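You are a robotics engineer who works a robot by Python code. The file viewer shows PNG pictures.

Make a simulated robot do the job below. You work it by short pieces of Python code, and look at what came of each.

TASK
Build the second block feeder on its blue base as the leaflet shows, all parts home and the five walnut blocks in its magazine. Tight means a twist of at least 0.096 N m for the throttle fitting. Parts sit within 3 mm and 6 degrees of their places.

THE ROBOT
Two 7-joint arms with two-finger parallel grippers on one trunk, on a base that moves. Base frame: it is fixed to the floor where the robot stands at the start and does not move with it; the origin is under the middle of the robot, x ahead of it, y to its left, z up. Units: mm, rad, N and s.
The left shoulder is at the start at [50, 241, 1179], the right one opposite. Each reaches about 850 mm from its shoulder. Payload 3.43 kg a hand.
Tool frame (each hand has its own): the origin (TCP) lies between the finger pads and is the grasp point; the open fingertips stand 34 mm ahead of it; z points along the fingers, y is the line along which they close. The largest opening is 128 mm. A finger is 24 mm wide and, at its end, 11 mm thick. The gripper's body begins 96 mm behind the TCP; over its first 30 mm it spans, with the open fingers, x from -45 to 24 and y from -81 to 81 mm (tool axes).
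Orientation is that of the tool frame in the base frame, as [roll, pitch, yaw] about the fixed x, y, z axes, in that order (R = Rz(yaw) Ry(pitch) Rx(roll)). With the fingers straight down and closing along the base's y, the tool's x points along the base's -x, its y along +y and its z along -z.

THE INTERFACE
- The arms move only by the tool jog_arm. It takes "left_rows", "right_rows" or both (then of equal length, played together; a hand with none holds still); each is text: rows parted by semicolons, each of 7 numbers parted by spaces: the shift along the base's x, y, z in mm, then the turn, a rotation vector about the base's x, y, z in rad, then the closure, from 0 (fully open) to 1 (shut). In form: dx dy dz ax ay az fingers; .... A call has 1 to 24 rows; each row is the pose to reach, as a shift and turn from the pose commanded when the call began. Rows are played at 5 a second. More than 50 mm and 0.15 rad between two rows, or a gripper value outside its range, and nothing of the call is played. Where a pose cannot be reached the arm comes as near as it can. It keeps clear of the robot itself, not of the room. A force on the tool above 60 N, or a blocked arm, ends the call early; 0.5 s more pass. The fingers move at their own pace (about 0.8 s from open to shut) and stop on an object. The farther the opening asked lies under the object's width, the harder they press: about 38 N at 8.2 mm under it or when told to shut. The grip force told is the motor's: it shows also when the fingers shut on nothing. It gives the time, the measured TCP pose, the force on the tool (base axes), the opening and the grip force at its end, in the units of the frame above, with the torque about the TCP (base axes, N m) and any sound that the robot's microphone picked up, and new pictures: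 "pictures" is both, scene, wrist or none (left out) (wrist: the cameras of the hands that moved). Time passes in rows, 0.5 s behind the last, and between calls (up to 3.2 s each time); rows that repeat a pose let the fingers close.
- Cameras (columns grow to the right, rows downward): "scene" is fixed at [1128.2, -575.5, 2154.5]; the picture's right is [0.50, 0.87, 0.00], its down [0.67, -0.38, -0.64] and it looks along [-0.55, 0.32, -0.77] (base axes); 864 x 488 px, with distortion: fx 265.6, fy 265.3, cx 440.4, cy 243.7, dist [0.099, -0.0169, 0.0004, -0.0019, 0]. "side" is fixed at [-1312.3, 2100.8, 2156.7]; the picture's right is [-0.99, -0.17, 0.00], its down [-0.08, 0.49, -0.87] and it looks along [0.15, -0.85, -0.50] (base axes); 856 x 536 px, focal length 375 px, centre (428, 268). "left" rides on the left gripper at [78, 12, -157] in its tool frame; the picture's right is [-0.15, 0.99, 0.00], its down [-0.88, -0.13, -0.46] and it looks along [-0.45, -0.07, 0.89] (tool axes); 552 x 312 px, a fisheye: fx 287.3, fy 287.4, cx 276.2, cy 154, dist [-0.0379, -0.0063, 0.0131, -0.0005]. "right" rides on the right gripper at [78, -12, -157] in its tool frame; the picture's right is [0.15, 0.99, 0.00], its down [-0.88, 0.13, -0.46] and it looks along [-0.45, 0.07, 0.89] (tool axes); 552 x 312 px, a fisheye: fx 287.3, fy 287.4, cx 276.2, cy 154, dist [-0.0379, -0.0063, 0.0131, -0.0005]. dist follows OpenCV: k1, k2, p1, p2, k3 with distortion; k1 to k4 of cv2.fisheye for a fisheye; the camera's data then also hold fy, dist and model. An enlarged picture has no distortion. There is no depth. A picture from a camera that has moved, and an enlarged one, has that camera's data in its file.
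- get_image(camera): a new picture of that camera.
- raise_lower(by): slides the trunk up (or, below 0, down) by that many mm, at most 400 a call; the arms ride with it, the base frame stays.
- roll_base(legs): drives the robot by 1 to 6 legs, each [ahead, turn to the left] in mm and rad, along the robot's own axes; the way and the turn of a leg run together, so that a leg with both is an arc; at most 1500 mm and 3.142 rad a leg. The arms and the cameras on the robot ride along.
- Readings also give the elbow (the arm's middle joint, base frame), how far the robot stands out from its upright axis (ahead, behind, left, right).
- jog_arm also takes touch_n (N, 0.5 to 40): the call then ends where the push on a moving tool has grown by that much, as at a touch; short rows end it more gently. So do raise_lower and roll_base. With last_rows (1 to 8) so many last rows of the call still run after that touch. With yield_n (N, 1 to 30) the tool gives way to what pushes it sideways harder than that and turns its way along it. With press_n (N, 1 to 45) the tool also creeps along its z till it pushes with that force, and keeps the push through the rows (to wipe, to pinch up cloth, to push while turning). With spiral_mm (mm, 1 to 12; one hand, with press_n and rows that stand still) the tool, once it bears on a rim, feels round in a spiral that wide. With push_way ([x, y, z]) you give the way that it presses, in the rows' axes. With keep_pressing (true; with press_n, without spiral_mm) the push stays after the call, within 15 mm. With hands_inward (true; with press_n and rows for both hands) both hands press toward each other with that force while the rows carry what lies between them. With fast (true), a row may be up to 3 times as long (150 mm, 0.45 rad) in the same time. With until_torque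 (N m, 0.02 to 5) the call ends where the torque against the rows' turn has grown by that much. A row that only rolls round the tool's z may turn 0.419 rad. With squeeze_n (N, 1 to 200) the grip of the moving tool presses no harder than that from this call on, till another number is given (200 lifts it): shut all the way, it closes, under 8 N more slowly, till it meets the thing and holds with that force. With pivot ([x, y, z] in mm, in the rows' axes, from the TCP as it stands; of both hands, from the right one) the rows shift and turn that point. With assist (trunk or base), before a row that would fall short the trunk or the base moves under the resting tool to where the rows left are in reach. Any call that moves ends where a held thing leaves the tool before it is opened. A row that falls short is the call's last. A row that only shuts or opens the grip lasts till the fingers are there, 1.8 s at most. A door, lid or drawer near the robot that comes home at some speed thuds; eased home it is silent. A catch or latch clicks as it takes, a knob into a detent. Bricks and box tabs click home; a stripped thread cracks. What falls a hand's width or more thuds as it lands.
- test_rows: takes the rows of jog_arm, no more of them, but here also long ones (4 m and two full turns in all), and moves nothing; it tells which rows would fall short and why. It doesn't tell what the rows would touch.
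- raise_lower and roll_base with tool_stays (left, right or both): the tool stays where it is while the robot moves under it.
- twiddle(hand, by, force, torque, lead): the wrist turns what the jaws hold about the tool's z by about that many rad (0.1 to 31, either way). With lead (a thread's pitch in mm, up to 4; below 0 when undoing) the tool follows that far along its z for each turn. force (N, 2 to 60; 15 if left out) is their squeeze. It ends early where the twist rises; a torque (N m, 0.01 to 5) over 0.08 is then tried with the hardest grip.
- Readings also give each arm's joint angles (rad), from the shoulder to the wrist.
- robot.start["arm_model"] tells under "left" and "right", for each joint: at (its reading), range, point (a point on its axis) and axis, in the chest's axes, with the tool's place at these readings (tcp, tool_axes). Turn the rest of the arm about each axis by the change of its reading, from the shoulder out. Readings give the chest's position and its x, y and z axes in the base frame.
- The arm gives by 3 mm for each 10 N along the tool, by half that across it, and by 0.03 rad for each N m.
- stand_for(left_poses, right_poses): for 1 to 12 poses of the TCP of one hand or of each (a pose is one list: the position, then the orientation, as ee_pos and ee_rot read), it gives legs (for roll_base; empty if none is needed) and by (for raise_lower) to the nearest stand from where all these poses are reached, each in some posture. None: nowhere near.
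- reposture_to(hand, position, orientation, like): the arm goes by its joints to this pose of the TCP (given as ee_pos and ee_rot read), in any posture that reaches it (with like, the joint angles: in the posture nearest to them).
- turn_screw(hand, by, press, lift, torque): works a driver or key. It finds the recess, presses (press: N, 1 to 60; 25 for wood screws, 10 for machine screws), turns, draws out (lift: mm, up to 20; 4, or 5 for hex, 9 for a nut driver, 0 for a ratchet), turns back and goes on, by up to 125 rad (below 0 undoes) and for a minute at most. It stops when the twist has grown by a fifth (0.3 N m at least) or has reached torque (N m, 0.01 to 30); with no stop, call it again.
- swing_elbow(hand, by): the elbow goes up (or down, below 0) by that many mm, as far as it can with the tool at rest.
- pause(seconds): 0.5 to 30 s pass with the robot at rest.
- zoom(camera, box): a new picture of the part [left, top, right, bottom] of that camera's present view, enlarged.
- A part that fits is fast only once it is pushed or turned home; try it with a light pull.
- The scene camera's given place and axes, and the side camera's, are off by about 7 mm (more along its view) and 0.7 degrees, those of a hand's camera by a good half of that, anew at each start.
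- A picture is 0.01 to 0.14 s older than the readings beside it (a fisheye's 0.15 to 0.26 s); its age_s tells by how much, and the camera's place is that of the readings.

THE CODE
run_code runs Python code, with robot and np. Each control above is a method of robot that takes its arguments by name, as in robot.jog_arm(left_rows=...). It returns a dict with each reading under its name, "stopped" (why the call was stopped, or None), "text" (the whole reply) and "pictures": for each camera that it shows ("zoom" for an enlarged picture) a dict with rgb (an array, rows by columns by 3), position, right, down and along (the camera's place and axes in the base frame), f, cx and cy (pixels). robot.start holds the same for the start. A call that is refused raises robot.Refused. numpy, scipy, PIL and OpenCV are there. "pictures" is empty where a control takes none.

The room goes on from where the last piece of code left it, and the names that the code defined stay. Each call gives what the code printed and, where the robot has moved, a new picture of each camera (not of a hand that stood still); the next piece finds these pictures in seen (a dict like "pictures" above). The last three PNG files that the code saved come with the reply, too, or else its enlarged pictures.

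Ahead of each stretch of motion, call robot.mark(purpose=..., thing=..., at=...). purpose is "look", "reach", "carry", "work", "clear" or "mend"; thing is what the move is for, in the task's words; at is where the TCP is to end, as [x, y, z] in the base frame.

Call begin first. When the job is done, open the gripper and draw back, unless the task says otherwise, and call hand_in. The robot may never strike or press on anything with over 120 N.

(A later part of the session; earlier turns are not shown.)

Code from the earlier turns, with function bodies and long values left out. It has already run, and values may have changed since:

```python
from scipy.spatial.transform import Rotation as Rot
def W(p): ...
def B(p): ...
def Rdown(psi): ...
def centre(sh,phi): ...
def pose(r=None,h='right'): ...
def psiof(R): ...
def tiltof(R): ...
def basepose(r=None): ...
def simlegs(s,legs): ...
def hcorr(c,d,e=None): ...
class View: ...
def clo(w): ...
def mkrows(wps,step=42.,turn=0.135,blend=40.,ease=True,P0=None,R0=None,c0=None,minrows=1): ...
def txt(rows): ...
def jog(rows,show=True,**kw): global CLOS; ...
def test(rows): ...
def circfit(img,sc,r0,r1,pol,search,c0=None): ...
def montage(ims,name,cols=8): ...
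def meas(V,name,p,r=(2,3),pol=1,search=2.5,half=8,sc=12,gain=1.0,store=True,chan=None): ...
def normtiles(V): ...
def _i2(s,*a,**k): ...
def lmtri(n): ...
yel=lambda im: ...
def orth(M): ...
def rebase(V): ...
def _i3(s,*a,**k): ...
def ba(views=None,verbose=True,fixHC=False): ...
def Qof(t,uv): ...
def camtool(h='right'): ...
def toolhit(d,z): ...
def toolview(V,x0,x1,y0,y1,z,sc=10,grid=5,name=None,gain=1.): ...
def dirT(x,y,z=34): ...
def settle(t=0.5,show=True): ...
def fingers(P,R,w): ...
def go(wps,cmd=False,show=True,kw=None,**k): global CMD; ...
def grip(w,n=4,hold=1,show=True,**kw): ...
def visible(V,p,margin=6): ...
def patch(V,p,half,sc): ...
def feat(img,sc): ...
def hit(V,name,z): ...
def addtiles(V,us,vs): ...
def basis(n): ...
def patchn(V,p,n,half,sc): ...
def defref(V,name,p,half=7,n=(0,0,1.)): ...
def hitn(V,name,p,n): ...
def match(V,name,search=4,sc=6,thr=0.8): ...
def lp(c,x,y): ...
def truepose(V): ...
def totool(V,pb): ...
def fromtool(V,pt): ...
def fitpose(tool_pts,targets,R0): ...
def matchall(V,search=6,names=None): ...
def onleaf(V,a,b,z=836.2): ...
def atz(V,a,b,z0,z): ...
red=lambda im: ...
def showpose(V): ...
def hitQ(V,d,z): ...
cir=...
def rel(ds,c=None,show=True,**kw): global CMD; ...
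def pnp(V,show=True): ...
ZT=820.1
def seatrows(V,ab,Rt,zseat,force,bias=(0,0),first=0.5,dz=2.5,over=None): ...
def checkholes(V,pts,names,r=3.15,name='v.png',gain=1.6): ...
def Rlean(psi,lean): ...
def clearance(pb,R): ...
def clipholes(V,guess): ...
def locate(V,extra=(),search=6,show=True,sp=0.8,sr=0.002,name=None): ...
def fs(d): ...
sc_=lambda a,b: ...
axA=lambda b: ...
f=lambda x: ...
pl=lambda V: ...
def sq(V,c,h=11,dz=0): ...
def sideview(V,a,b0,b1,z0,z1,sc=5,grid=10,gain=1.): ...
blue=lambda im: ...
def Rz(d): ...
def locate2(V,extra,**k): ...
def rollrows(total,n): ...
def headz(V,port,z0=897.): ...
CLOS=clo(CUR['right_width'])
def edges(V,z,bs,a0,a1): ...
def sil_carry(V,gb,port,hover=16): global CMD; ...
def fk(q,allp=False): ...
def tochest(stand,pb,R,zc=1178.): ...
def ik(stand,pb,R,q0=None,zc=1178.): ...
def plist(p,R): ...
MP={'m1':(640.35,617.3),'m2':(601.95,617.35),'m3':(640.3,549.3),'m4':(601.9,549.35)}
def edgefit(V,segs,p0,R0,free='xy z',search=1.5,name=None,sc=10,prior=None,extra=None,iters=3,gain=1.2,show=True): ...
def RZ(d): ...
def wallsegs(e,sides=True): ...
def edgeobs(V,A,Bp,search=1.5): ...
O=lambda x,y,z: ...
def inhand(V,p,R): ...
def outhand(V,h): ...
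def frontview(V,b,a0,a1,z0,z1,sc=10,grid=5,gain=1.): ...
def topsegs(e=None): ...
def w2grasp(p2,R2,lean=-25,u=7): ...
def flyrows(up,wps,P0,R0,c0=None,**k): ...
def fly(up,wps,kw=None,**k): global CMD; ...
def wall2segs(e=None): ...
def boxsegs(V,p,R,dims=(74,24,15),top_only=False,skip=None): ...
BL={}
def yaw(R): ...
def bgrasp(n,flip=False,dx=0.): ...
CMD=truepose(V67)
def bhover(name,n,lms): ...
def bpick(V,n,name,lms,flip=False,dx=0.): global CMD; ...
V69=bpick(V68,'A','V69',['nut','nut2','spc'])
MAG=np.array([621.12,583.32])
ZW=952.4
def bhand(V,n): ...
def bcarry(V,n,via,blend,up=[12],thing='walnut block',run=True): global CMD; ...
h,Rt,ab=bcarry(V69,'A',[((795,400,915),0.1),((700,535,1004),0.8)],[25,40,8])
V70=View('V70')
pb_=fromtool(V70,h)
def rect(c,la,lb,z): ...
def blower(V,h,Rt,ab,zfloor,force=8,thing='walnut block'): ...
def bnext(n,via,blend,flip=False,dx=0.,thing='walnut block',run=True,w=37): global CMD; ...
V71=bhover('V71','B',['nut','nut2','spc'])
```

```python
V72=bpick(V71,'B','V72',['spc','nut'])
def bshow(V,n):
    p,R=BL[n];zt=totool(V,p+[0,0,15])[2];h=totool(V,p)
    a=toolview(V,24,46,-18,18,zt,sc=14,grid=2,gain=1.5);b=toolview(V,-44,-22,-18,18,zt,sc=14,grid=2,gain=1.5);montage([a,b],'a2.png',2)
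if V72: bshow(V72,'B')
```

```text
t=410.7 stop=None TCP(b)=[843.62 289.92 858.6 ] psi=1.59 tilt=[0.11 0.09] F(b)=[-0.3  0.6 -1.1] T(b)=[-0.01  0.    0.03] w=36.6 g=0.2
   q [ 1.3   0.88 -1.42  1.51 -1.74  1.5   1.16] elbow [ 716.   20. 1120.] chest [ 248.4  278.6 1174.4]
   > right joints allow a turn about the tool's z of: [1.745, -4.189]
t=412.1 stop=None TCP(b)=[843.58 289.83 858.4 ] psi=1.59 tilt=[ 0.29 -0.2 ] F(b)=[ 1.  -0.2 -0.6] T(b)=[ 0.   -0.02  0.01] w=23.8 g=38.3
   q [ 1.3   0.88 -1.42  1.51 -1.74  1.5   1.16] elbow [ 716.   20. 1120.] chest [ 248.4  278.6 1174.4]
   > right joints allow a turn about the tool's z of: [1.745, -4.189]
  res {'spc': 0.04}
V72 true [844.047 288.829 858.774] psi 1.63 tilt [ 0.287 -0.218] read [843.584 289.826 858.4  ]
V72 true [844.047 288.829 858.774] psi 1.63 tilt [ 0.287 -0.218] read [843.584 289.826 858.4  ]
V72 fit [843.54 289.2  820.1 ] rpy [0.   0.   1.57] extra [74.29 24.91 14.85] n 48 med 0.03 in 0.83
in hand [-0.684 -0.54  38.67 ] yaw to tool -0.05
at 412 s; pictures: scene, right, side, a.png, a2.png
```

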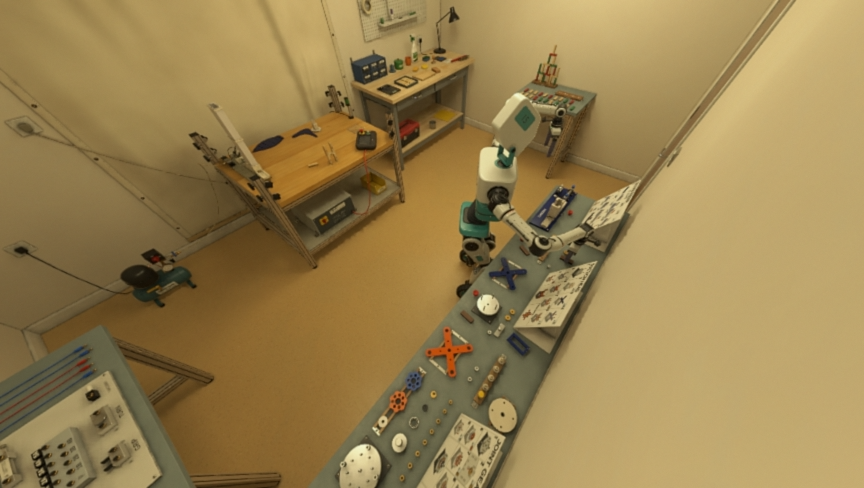

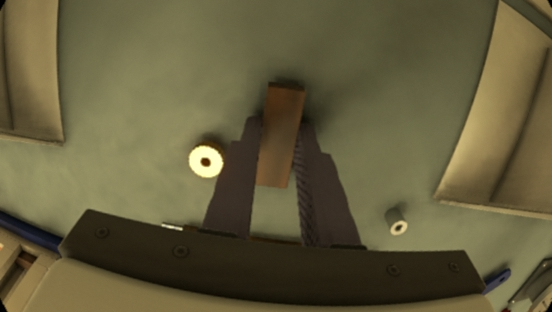

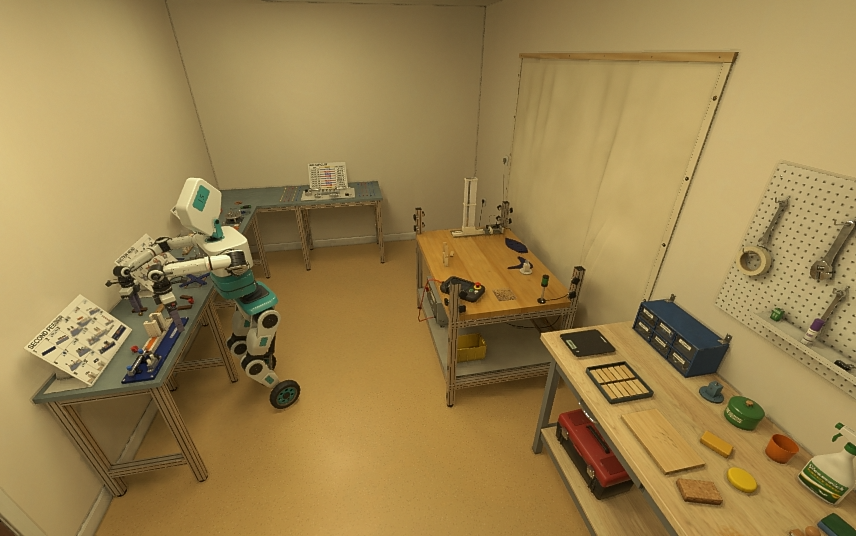

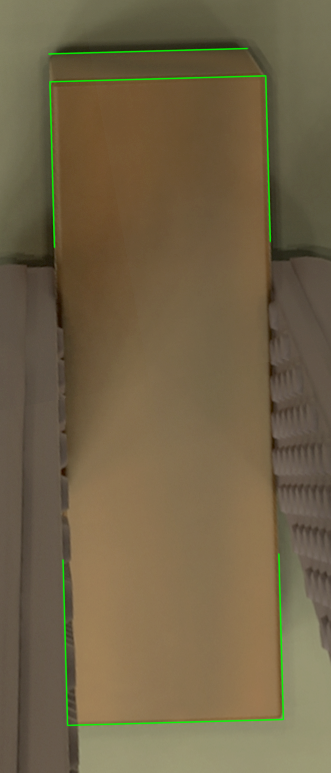

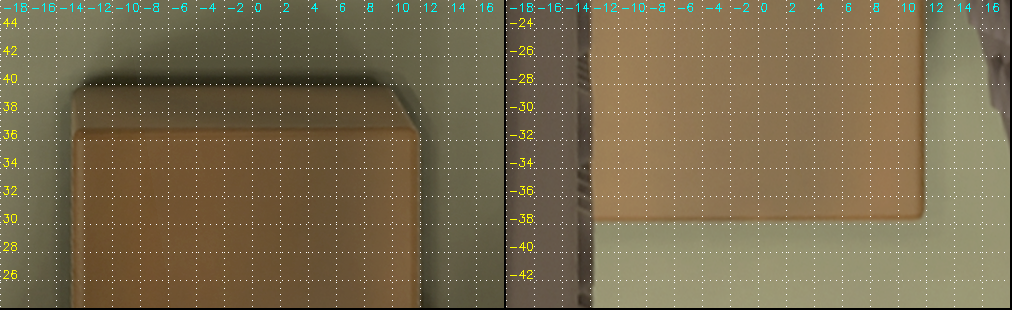

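```python
def bmouth(name,h):
    V=View(name);locate(V,['cup3'],name=None);showpose(V)
    pb_=fromtool(V,h);print('block bottom',pb_)
    V.top(585,660,520,645,ZW,8,10,name='a.png',gain=1.2,lines=[rect(MAG,26.8,76.8,ZW),rect(pb_,25,75,pb_[2]+15)]+[cir(MP[k],3.65,ZW) for k in MP]);return V
BL['B']=(BL['B'][0],RZ(1.63+0.15))
h,Rt,ab=bcarry(V72,'B',[((825,310,915),0.08),((700,520,1004),0.8)],[25,40,8])
V73=bmouth('V73',h)
```

```text
t=415.4 stop=None TCP(b)=[622.02 586.41 996.9 ] psi=89.71 tilt=[0.38 0.11] F(b)=[ 0.3 -0.1 -0.9] T(b)=[-0.03  0.    0.  ] w=23.8 g=38.6
   q [ 1.59 -0.04 -1.4   1.19 -1.62  1.73  0.22] elbow [ 661.  293. 1182.] chest [ 248.5  278.6 1174.4]
   > right joints allow a turn about the tool's z of: [2.793, -3.142]
t=415.9 stop=None TCP(b)=[622.04 586.19 997.2 ] psi=89.59 tilt=[0.32 0.17] F(b)=[-0.4 -0.1 -0.1] T(b)=[-0.01  0.01  0.01] w=23.8 g=38.4
   q [ 1.59 -0.04 -1.4   1.19 -1.62  1.73  0.22] elbow [ 666.  290. 1184.] chest [ 248.4  278.6 1174.4]
  res {'tF': 0.05, 'tE': 0.05, 'tD': 0.03, 'tR': 0.03, 't2': 0.08, 'fa': 0.11, 'fb': 0.06, 'fc': 0.04, 'fd': 0.05, 'fe': 0.06, 'tFb': 0.05, 'fg': 0.06, 'fi': 0.01, 'cup3': 0.02}
V73 true [622.121 586.069 995.776] psi 89.62 tilt [0.288 0.148] read [622.04  586.186 997.2  ]
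V73 true [622.121 586.069 995.776] psi 89.62 tilt [0.288 0.148] read [622.04  586.186 997.2  ]
block bottom [621.861 585.488 957.103]
at 416 s; pictures: scene, right, side, a.png
```

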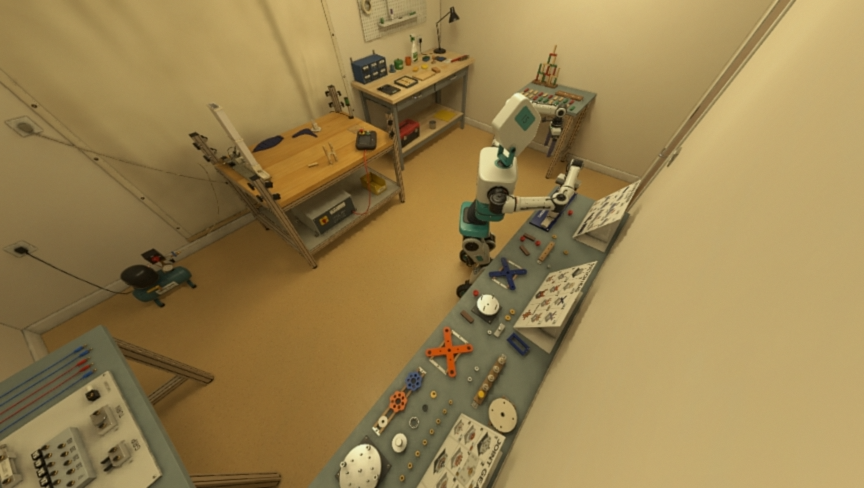

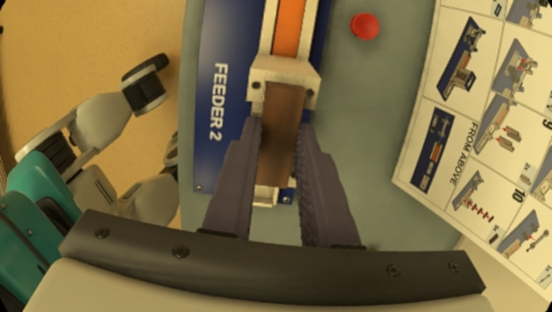

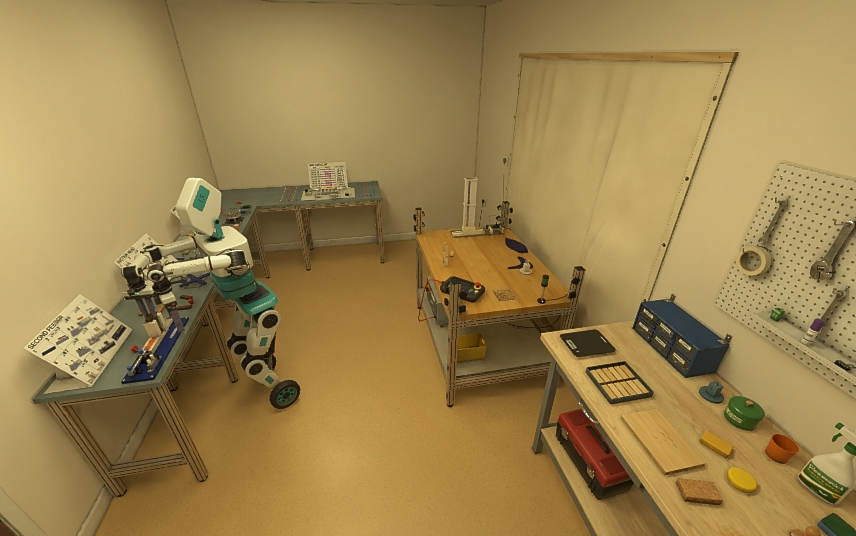

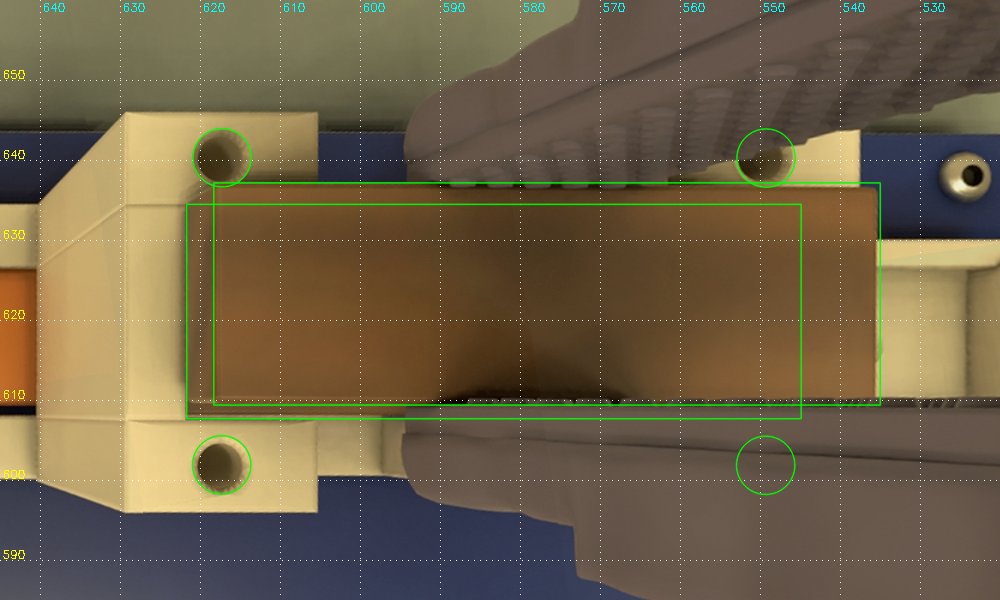

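```python
r=blower(V73,h,Rt,ab,846.1+15)
```

```text
correct [-0.7  -2.25] turn [0.13 0.06 0.23] to go 96.0
t=417.6 stop=stopped in row 6 (right hand): the force on the tool changed by as much as was asked; the commanded pose now lies on the row's line, as far along as the tool got TCP(b)=[620.17 582.94 991.  ] psi=90.17 tilt=[0.32 0.34] F(b)=[ 0.2 -0.5 -0.4] T(b)=[-0.03  0.01  0.  ] w=23.8 g=38.1
   q [ 1.58 -0.02 -1.41  1.22 -1.62  1.73  0.22] elbow [ 669.  289. 1182.] chest [ 248.3  278.5 1174.3]
   > right joints allow a turn about the tool's z of: [2.793, -3.142]
   > stopped in row 6 (right hand): the force on the tool changed by as much as was asked; the commanded pose now lies on the row's line, as far along as the tool got
went down 6.2 of 96.0
at 418 s; pictures: scene, right, side
```

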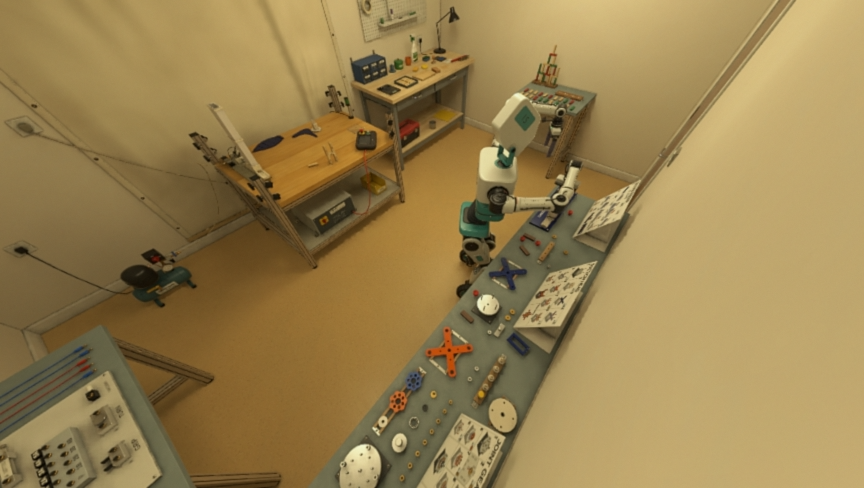

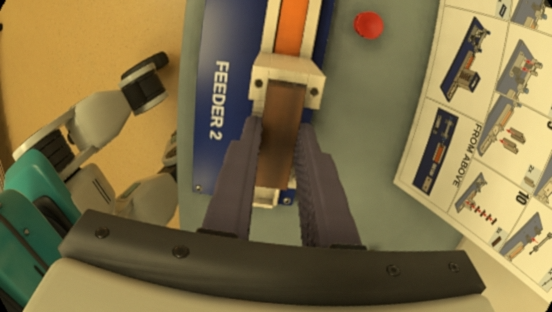

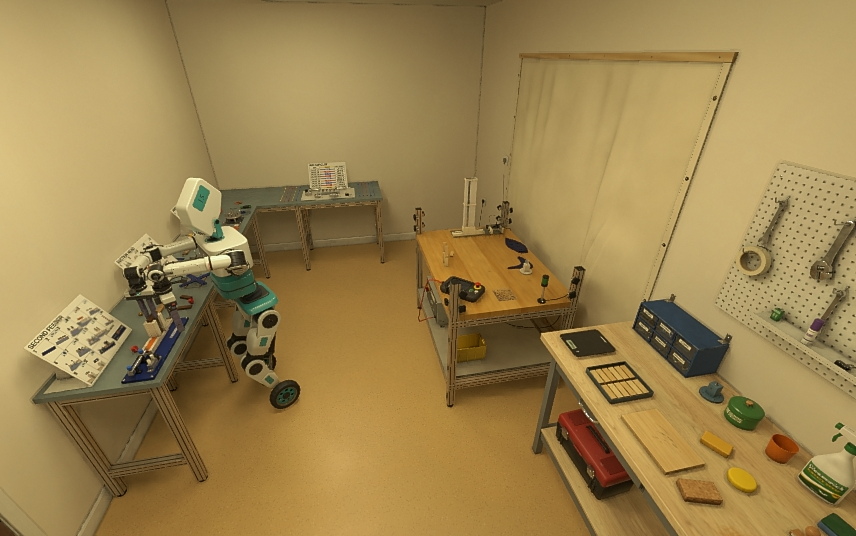

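```python
V74=bmouth('V74',h)
print(ab,psiof(Rt),tiltof(Rt))
bshow_=lambda V:montage([toolview(V,24,46,-18,18,h[2]-15,sc=14,grid=2,gain=1.5),toolview(V,-44,-22,-18,18,h[2]-15,sc=14,grid=2,gain=1.5)],'a2.png',2)
bshow_(V74)
```

```text
res {'tF': 0.09, 'tE': 0.03, 'tD': 0.03, 'tR': 0.02, 't2': 0.08, 'fa': 0.09, 'fb': 0.04, 'fc': 0.03, 'fd': 0.07, 'fe': 0.03, 'tFb': 0.08, 'fg': 0.05, 'fi': 0.03, 'cup3': 0.04}
V74 true [620.497 582.885 990.231] psi 90.13 tilt [0.325 0.281] read [620.167 582.939 991.   ]
V74 true [620.497 582.885 990.231] psi 90.13 tilt [0.325 0.281] read [620.167 582.939 991.   ]
block bottom [620.268 582.39  951.557]
[621.418 583.814] 89.84510666124417 [0.227 0.28 ]
at 418 s; pictures: a.png, a2.png
```

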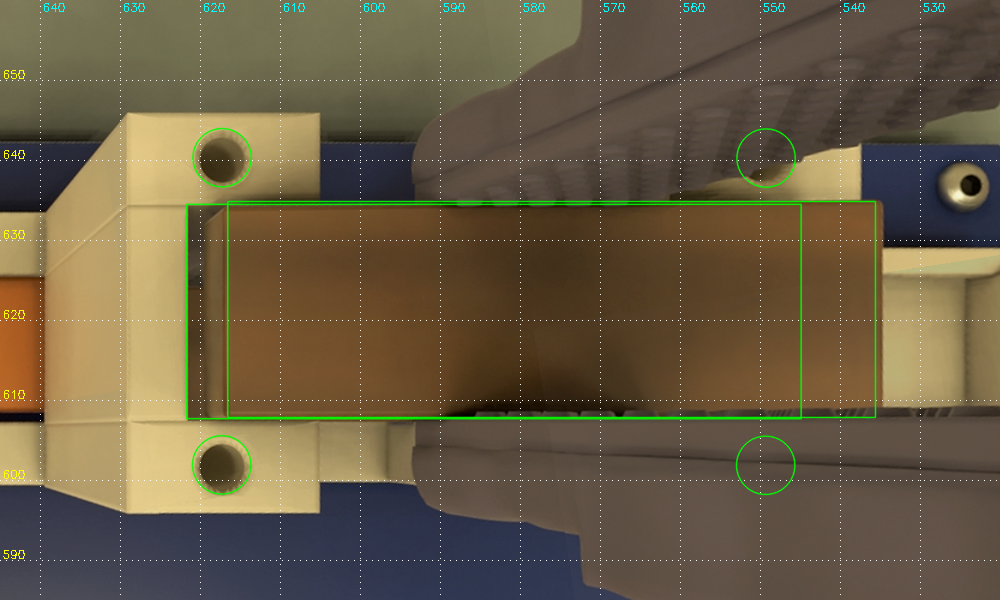

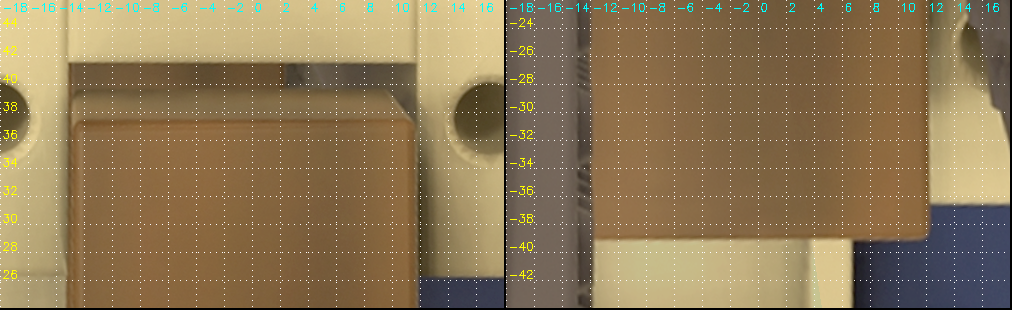

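```python
P,Rr=truepose(V74);p0=fromtool(V74,h);R0=Rot.from_euler('x',-3.5,degrees=True).as_matrix()@RZ(90.3)
p0c=p0+[0,0,7.45]
def ctrsegs(dims,skip=18):
    l,w,hh=dims[0]/2,dims[1]/2,dims[2]/2
    return lambda e:[((l,-w,hh),(l,w,hh)),((-l,-w+1.5,hh),(-l,w,hh)),((l,-w,-hh),(l,w,-hh)),((-l,w,hh),(-skip,w,hh)),((skip,w,hh),(l,w,hh))]
# the same edges in the grasp picture serve as the reference
pr,Rr0,_=edgefit(V72,ctrsegs((74.29,24.6,14.85)),BL['B'][0]+[0,0,7.43],BL['B'][1],[0,1,5],search=1.0)
R0=Rot.from_euler('x',-3.5,degrees=True).as_matrix()@RZ(90.3)
R0f=R0@np.diag([1,-1,-1])@np.diag([1,-1,-1])
def ctrsegs2(dims,skip=18):
    l,w,hh=dims[0]/2,dims[1]/2,dims[2]/2
    return lambda e:[((l,-w,hh),(l,w,hh)),((-l,-w,hh),(-l,w-1.5,hh)),((l,-w,-hh),(l,w,-hh)),((-l,-w,hh),(-skip,-w,hh)),((skip,-w,hh),(l,-w,hh))]
pr,Rr0,_=edgefit(V72,ctrsegs2((74.29,24.6,14.85)),BL['B'][0]+[0,0,7.43],BL['B'][1],[0,1,5],search=1.0);print(totool(V72,pr))
pc,Rc,_=edgefit(V74,ctrsegs2((74.29,24.6,14.85)),p0c,R0,[0,1,2,3,5],search=1.2,prior=[.02,.02,.3,.02,.02],name='a.png',gain=1.5);print(totool(V74,pc))
for sx in(-1,1): print([np.round(pc+Rc@[sx*37.5,0,sz*7.5],2) for sz in(-1,1)])
```

```text
V72 fit [843.54 288.88 827.53] rpy [0.   0.   2.59] extra [] n 35 med 0.07 in 0.89
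V72 fit [843.55 289.05 827.53] rpy [0.   0.   1.51] extra [] n 35 med 0.02 in 0.91
[-0.646 -0.356 31.24 ]
V74 fit [620.54 581.72 957.85] rpy [ 0.02  5.34 89.7 ] extra [] n 35 med 0.03 in 0.86
[-1.325 -0.139 32.376]
[array([620.34, 543.68, 953.87]), array([620.35, 545.08, 968.81])]
[array([620.74, 618.36, 946.89]), array([620.75, 619.75, 961.83])]
at 418 s; pictures: a.png
```

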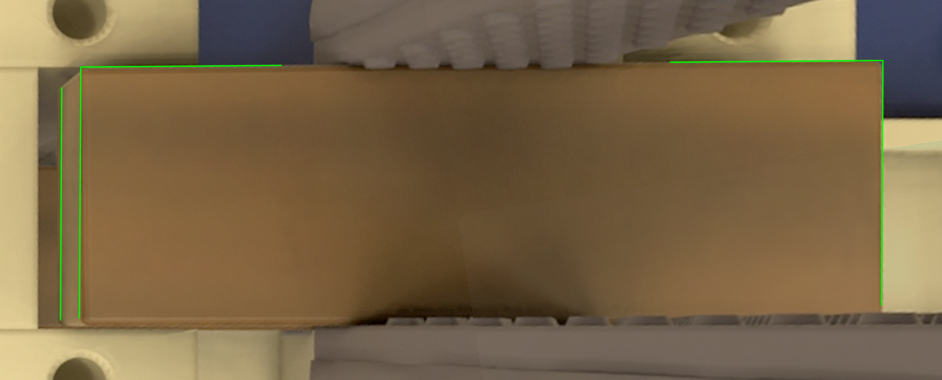

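```python
P,Rr=truepose(V74);rc=Rr@np.array([-0.85,-0.45,31.3]);c0=B(P+rc);D=c0[2]-7.5-861.1;print(c0,D)
def brow(da,db,dz,th):
    R=Rot.from_rotvec(W([np.radians(th),0,0]))*Rot.from_euler('z',-0.2,degrees=True)
    return [*(W([da,db,-dz])+rc-R.apply(rc)),*R.as_rotvec(),CLOS]
seq=[(0.8,1.9,0,0),(0.8,1.9,1.5,0),(0.8,1.9,4,0),(0.8,1.9,7,0.5),(0.8,1.6,10,2),(0.8,1.4,14,3.3)]+[(0.8,1.3,z,4) for z in list(np.linspace(19,D-6,13))+[D-3,D,D+2.5,D+5,D+7.5]]
robot.mark(purpose='mend',thing='walnut block',at=list(map(float,W((621.4,582,861.1+38.7)))))
r=jog([brow(*s) for s in seq],touch_n=8);print('went down',B(V74.P)[2]-B(pose()[0])[2])
```

```text
[620.227 582.187 958.925] 90.32520783531902
t=423.3 stop=stopped in row 24 (right hand): the force on the tool changed by as much as was asked; the commanded pose now lies on the row's line, as far along as the tool got TCP(b)=[621.6  579.94 900.7 ] psi=89.71 tilt=[-0.07  4.29] F(b)=[-0.1 -0.3  1.8] T(b)=[-0.06 -0.02 -0.02] w=23.8 g=38.0
   q [ 1.42  0.05 -1.49  1.32 -1.75  1.53  0.25] elbow [ 679.  268. 1128.] chest [ 248.2  278.4 1174.3]
   > right joints allow a turn about the tool's z of: [2.793, -3.142]
   > stopped in row 24 (right hand): the force on the tool changed by as much as was asked; the commanded pose now lies on the row's line, as far along as the tool got
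went down 90.29999999999995
at 423 s; pictures: scene, right, side
```

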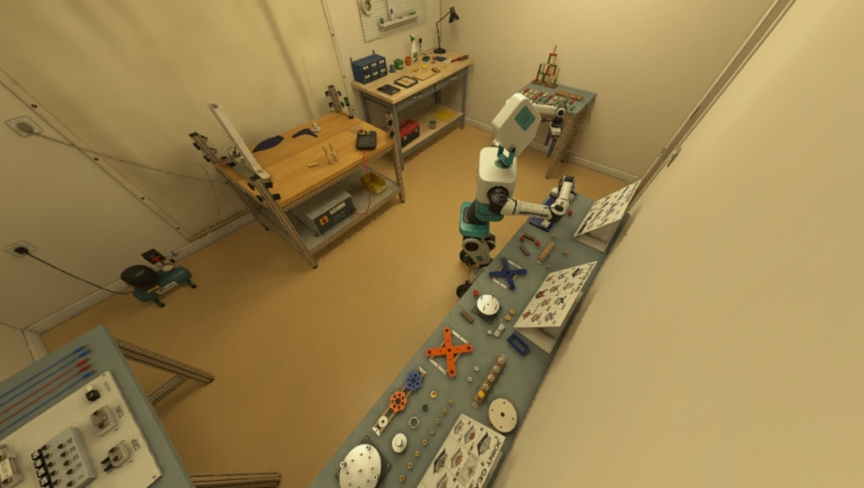

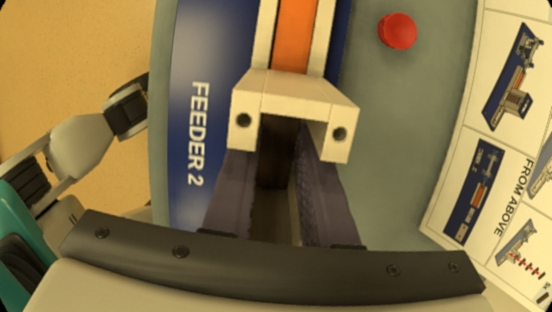

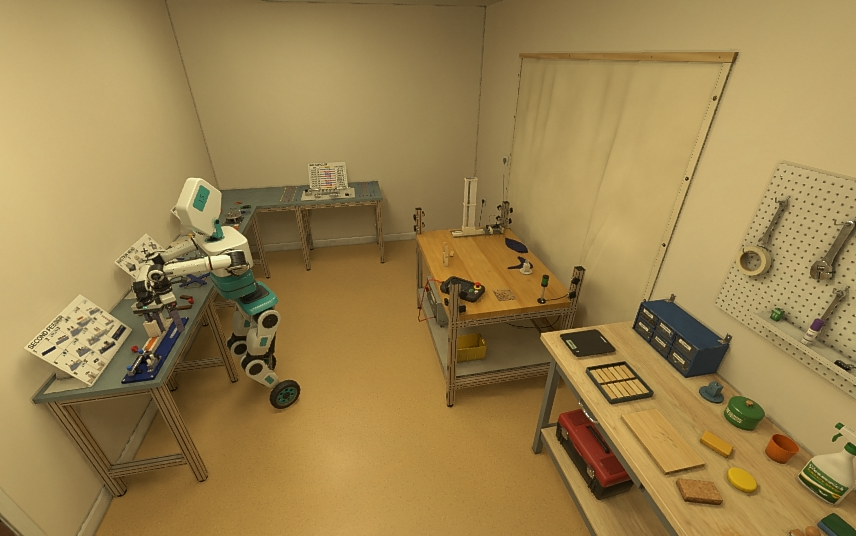

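```python
r=bnext('C',[((605,430,1003),0.55)],[8,50,20],flip=True,dx=2)
V75=bhover('V75','C',['nut','scC','scD'])
V75.top(520,700,230,400,845,5,10,name='a2.png',gain=1.2)
```

```text
t=428.1 stop=None TCP(b)=[589.77 316.52 881.9 ] psi=-178.38 tilt=[-0.24  0.43] F(b)=[0.5 0.4 0. ] T(b)=[0.04 0.03 0.02] w=36.5 g=0.1
   q [ 1.28  0.8  -1.49  2.32 -1.81  1.61 -1.1 ] elbow [ 716.   43. 1110.] chest [ 248.4  278.7 1174.4]
   > right joints allow a turn about the tool's z of: [4.189, -1.92]
t=428.6 stop=None TCP(b)=[589.97 316.76 882.  ] psi=-178.38 tilt=[-0.13  0.43] F(b)=[ 0.4 -0.5 -0.7] T(b)=[-0.02  0.01  0.  ] w=36.5 g=0.0
   q [ 1.28  0.8  -1.49  2.32 -1.8   1.61 -1.1 ] elbow [ 716.   43. 1110.] chest [ 248.4  278.6 1174.4]
  res {'tF': 0.05, 'tE': 0.03, 'tD': 0.04, 'tR': 0.06, 't2': 0.06, 'sf': 0.12, 'tFb': 0.04, 'scC': 0.16, 'scD': 0.08}
V75 true [589.156 317.453 881.993] psi -178.43 tilt [-0.111  0.423] read [589.967 316.763 882.   ]
V75 true [589.156 317.453 881.993] psi -178.43 tilt [-0.111  0.423] read [589.967 316.763 882.   ]
V75 fit [588.49 316.07 820.1 ] rpy [0.  0.  1.4] extra [] n 72 med 0.11 in 0.58
at 429 s; pictures: scene, right, side, a.png, a2.png
```

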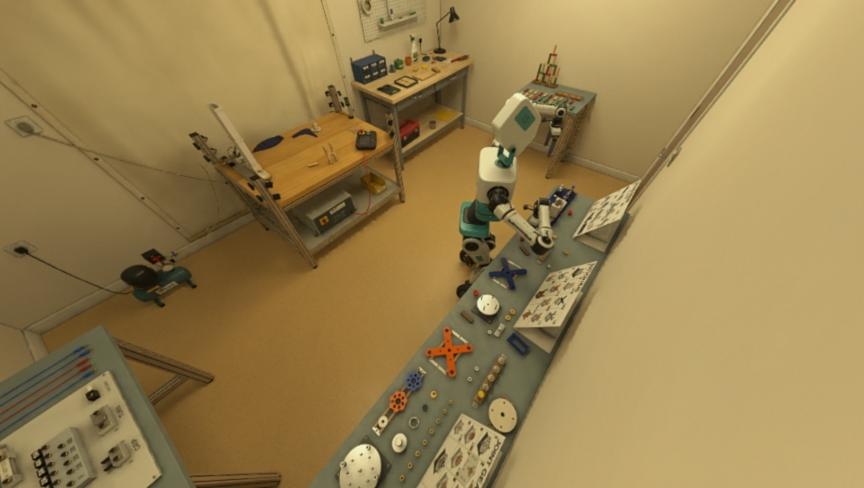

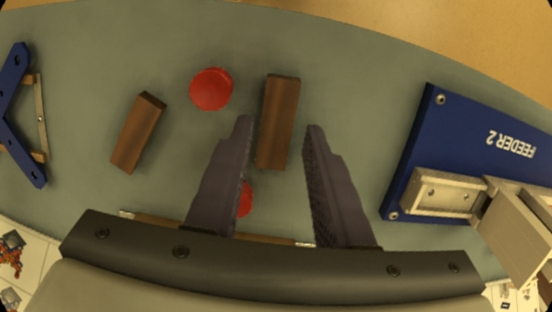

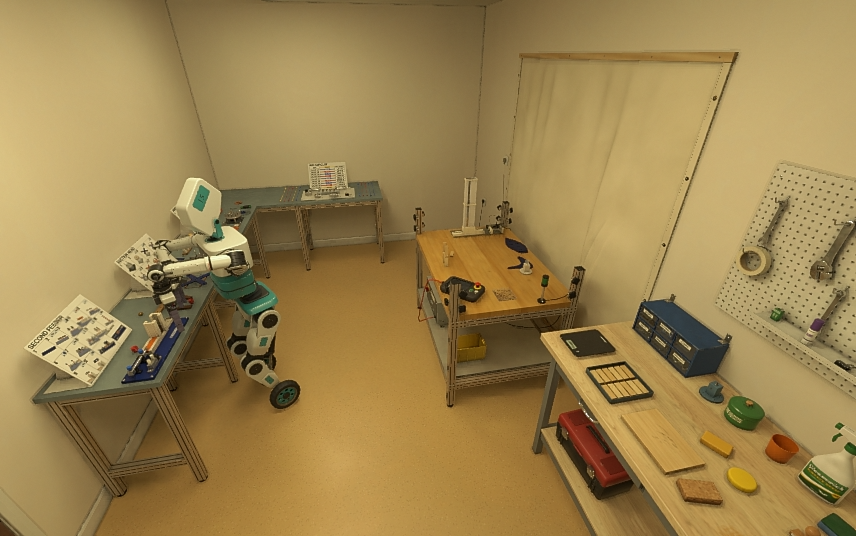

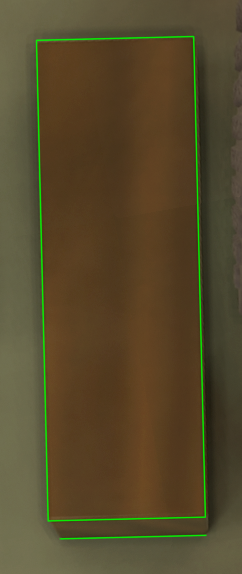

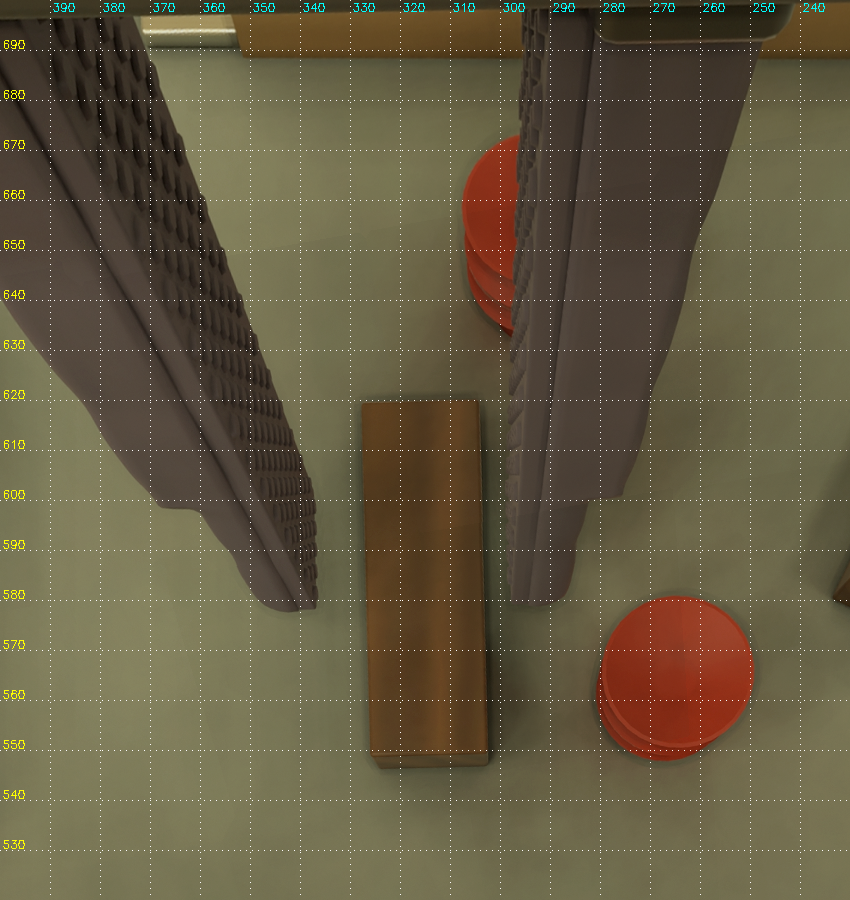

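```python
BL['C']=(np.array([588.5,315.8,ZT]),RZ(1.4))
V76=bpick(V75,'C','V76',['nut','scC','scD'],flip=True,dx=1.5)
if V76: bshow(V76,'C')
```

```text
t=430.0 stop=None TCP(b)=[591.61 316.57 858.4 ] psi=-178.32 tilt=[0.28 0.1 ] F(b)=[-0.1  0.1  0.3] T(b)=[ 0.04 -0.01  0.  ] w=36.5 g=0.0
   q [ 1.24  0.79 -1.53  2.29 -1.88  1.58 -1.12] elbow [ 715.   44. 1098.] chest [ 248.5  278.6 1174.4]
   > right joints allow a turn about the tool's z of: [4.189, -1.92]
t=431.6 stop=None TCP(b)=[591.77 316.72 858.4 ] psi=-178.55 tilt=[-0.28 -0.27] F(b)=[ 0.4 -0.3 -0.6] T(b)=[-0.02 -0.02 -0.02] w=24.0 g=36.9
   q [ 1.24  0.79 -1.53  2.28 -1.87  1.58 -1.12] elbow [ 715.   44. 1098.] chest [ 248.4  278.6 1174.4]
   > right joints allow a turn about the tool's z of: [4.189, -1.92]
  res {'tE': 0.02, 'tD': 0.02, 'tR': 0.06, 't2': 0.06, 'scC': 0.11, 'scD': 0.03}
V76 true [591.656 317.569 858.324] psi -178.44 tilt [-0.213 -0.357] read [591.77  316.722 858.4  ]
V76 true [591.656 317.569 858.324] psi -178.44 tilt [-0.213 -0.357] read [591.77  316.722 858.4  ]
V76 fit [588.34 316.8  820.1 ] rpy [0.   0.   1.52] extra [74.02 24.71 15.43] n 46 med 0.02 in 0.89
in hand [ 3.183 -0.444 38.24 ] yaw to tool 179.97
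at 432 s; pictures: scene, right, side, a.png, a2.png
```

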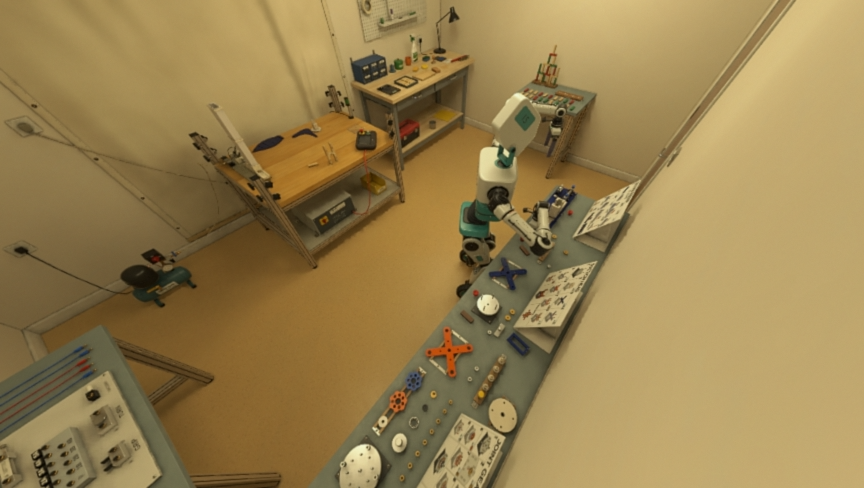

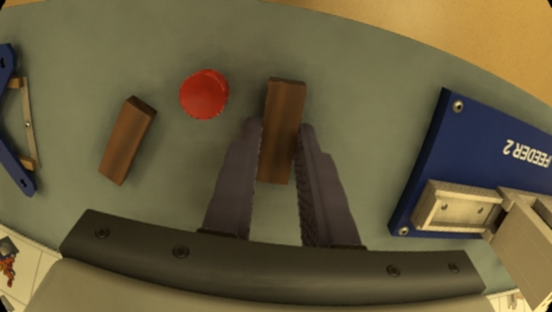

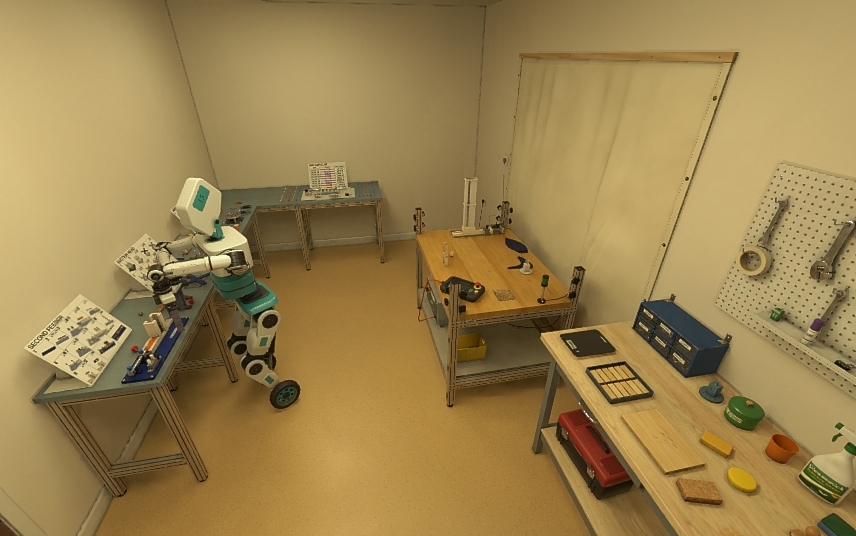

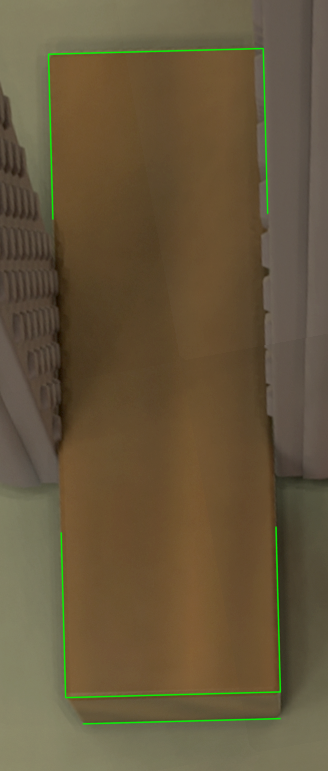

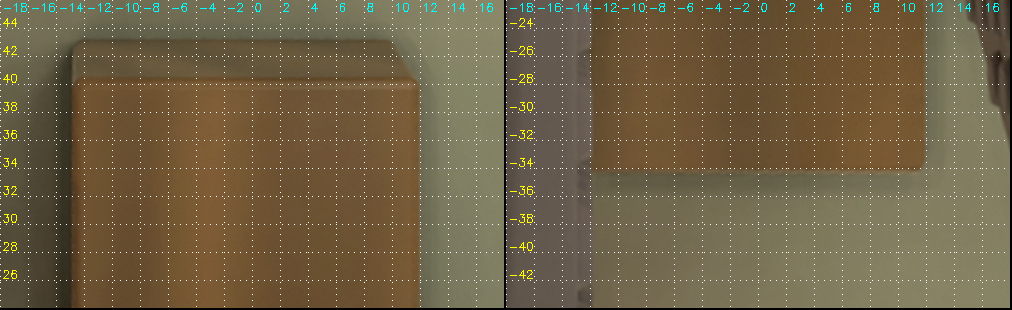

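```python
def bpose(h,Rt,Lb,z,th,half=37.5):
    """the block's low (right) bottom edge Lb from the magazine's middle, at height z; tipped by th degrees"""
    Rx=Rot.from_rotvec(W([np.radians(th),0,0])).as_matrix();R=Rx@Rt
    return W([MAG[0],MAG[1]-Lb,z])+Rx@W([0,half,0])-R@h,R
def bcarry2(V,h,Rt,via,blend,up=[12],thing='walnut block',run=True,half=37.5):
    global CMD
    P,R=bpose(h,Rt,half-1.3,ZW+5,5,half);p=B(P);CMD=truepose(V);Rg=CMD[1];rv=Rot.from_matrix(R@Rg.T).as_rotvec()
    d=np.array(via[-1][0][:2])-p[:2];d/=np.linalg.norm(d)
    wps=[(q,Rot.from_rotvec(rv*f).as_matrix()@Rg,None) for q,f in via]+[((*(p[:2]+3*d),p[2]+11),R,None),(p,R,None)]
    if not run:
        rows=flyrows(up,wps,*CMD,blend=blend);test(rows)
        for x in rows: Rr=Rot.from_rotvec(x[3:6]).as_matrix()@Rg;print(np.round(B(x[:3]+CMD[0])),round(psiof(Rr)),clearance(B(x[:3]+CMD[0]),Rr))
        return
    robot.mark(purpose='carry',thing=thing,at=list(map(float,P)))
    r=fly(up,wps,blend=blend);settle();return r
def blower2(V,h,Rt,zfloor,force=8,thing='walnut block',wchain=0.3,half=37.5):
    Pt,Rr=truepose(V);e=B(Pt-CMD[0]);P0=Pt-W(np.clip(wchain*e,-0.5,0.5));print('hover error',np.round(e,2))
    k=half-37.5
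    seq=[(36.2,3.5,5),(36.2,1,5),(36.2,-1.5,5),(36.6,-3.2,5),(37.6,-3.7,4.6),(38.2,-4.2,3.8),(38.2,-4.8,2.5),(37.9,-7.5,1),(37.5,-11.5,0)]
    D=ZW-zfloor;tail=[D-6,D-3,D,D+2.5,D+5,D+7.5]
    if tail[0]>12.5: n=min(9,int(np.ceil((tail[0]-11.5)/5)));tail=list(np.linspace(11.5,tail[0],n+1)[1:-1])+tail
    seq+=[(37.5,-z,0) for z in tail if z>12.5];rows=[]
    for Lb,z,th in seq:
        P,R=bpose(h,Rt,Lb+k,ZW+z,th,half);rows.append([*(P-P0),*Rot.from_matrix(R@Rr.T).as_rotvec(),CLOS])
    end=B(bpose(h,Rt,half,zfloor,0,half)[0])
    robot.mark(purpose='carry',thing=thing,at=list(map(float,W(end))))
    r=jog(rows,touch_n=force);print('went down',round(B(V.P)[2]-B(pose()[0])[2],1),'of',round(B(Pt)[2]-end[2],1));return r
h,Rt,ab=bhand(V76,'C');h[0]=3.05
bcarry2(V76,h,Rt,[((594,325,925),0.05),((612,470,1010),0.75)],[30,40,8],run=False)
```

```text
15 every row is in reach
[592. 318. 870.] -178 (216.5, 372.7)
[593. 320. 891.] 180 (223.7, 373.6)
[595. 333. 925.] 174 (231.0, 362.2)
[597. 350. 940.] 166 (227.4, 349.7)
[599. 367. 950.] 158 (222.8, 338.6)
[601. 384. 960.] 151 (219.4, 328.9)
[604. 402. 970.] 143 (217.2, 320.8)
[606. 419. 980.] 135 (216.3, 314.2)
[608. 436. 990.] 128 (216.9, 309.5)
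[610. 455. 999.] 120 (218.4, 306.4)
[ 613.  478. 1006.] 113 (220.0, 304.8)
[ 615.  507. 1010.] 105 (220.8, 304.7)
[ 619.  542. 1010.] 97 (220.9, 306.0)
[ 621.  569. 1009.] 91 (221.8, 308.1)
[622. 578. 998.] 90 (216.3, 308.4)
at 432 s; pictures: scene, side
```

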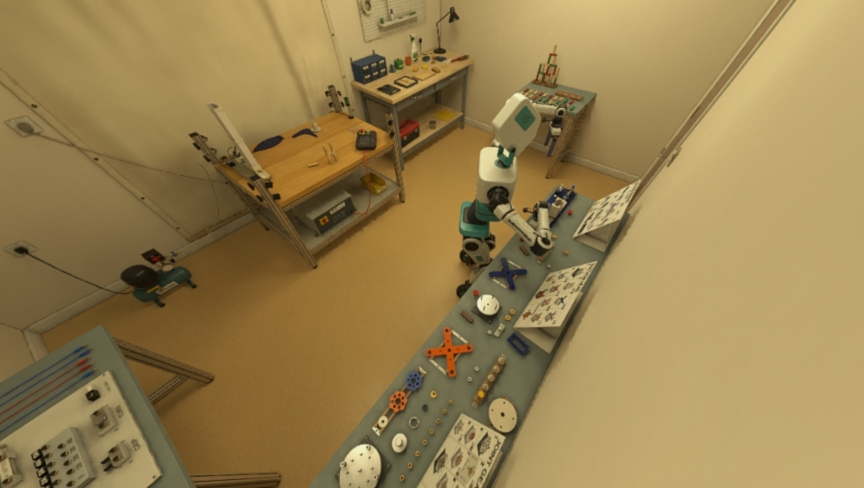

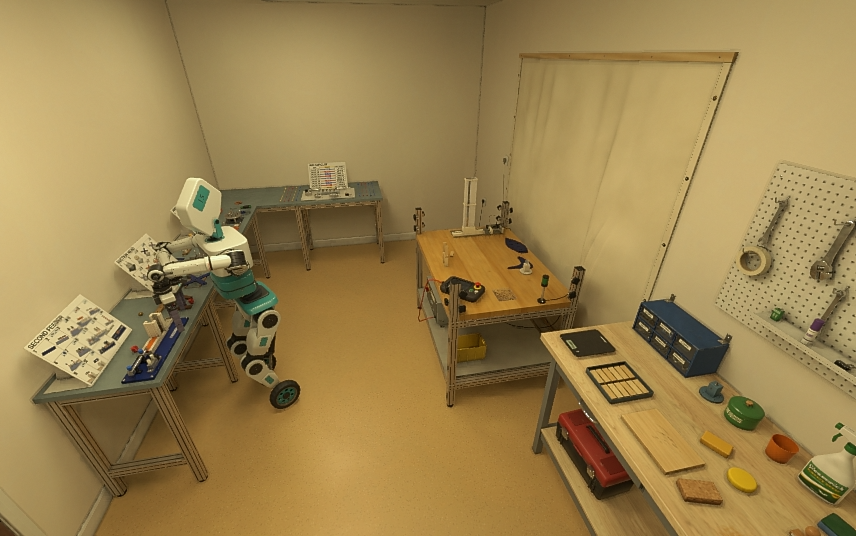

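```python
r=bcarry2(V76,h,Rt,[((594,325,925),0.05),((612,470,1010),0.75)],[30,40,8])
def bmouth2(name,h,Rt,half=37.5):
    V=View(name);locate(V,['cup3'],name=None);showpose(V)
    Ro=Rt.T@W(np.eye(3)).T   # bench axes in the tool's frame when the block is level
    cs=[fromtool(V,h+Ro@[sa*12.5,sb*half,15]) for sa,sb in((1,1),(1,-1),(-1,-1),(-1,1),(1,1))]
    print('low edge',[np.round(fromtool(V,h+Ro@[sa*12.5,-half,0]),2) for sa in(-1,1)],'high edge',[np.round(fromtool(V,h+Ro@[sa*12.5,half,0]),2) for sa in(-1,1)])
    V.top(585,660,520,645,ZW,8,10,name='a.png',gain=1.2,lines=[rect(MAG,26.8,76.6,ZW),cs]+[cir(MP[k],3.65,ZW) for k in MP]);return V
V77=bmouth2('V77',h,Rt)
```

```text
t=435.1 stop=None TCP(b)=[623.33 577.46 998.1 ] psi=89.82 tilt=[-0.3   5.26] F(b)=[-1.3 -0.4 -1.2] T(b)=[-0.01 -0.01  0.02] w=24.0 g=37.0
   q [ 1.57  0.06 -1.37  1.34 -1.64  1.67  0.26] elbow [ 680.  267. 1178.] chest [ 246.5  279.7 1172. ]
   > right joints allow a turn about the tool's z of: [2.793, -3.142]
t=435.6 stop=None TCP(b)=[623.31 577.68 996.5 ] psi=89.88 tilt=[-0.25  5.26] F(b)=[ 0.2  0.2 -0.9] T(b)=[-0.   -0.01  0.01] w=24.0 g=36.9
   q [ 1.57  0.06 -1.37  1.34 -1.63  1.67  0.26] elbow [ 679.  264. 1177.] chest [ 246.6  279.8 1172. ]
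  res {'tF': 0.06, 'tE': 0.03, 'tD': 0.02, 'tR': 0.02, 't2': 0.11, 'fa': 0.1, 'fb': 0.02, 'fc': 0.04, 'fd': 0.03, 'fe': 0.04, 'tFb': 0.09, 'fg': 0.06, 'fh': 0.04, 'fi': 0.02, 'cup3': 0.05}
V77 true [622.41  577.827 997.477] psi 89.90 tilt [-0.275  5.26 ] read [623.309 577.684 996.5  ]
V77 true [622.41  577.827 997.477] psi 89.90 tilt [-0.275  5.26 ] read [623.309 577.684 996.5  ]
low edge [array([609.2 , 547.05, 956.37]), array([634.2 , 546.99, 956.4 ])] high edge [array([609.37, 621.76, 962.96]), array([634.37, 621.7 , 962.99])]
at 436 s; pictures: scene, right, side, a.png
```

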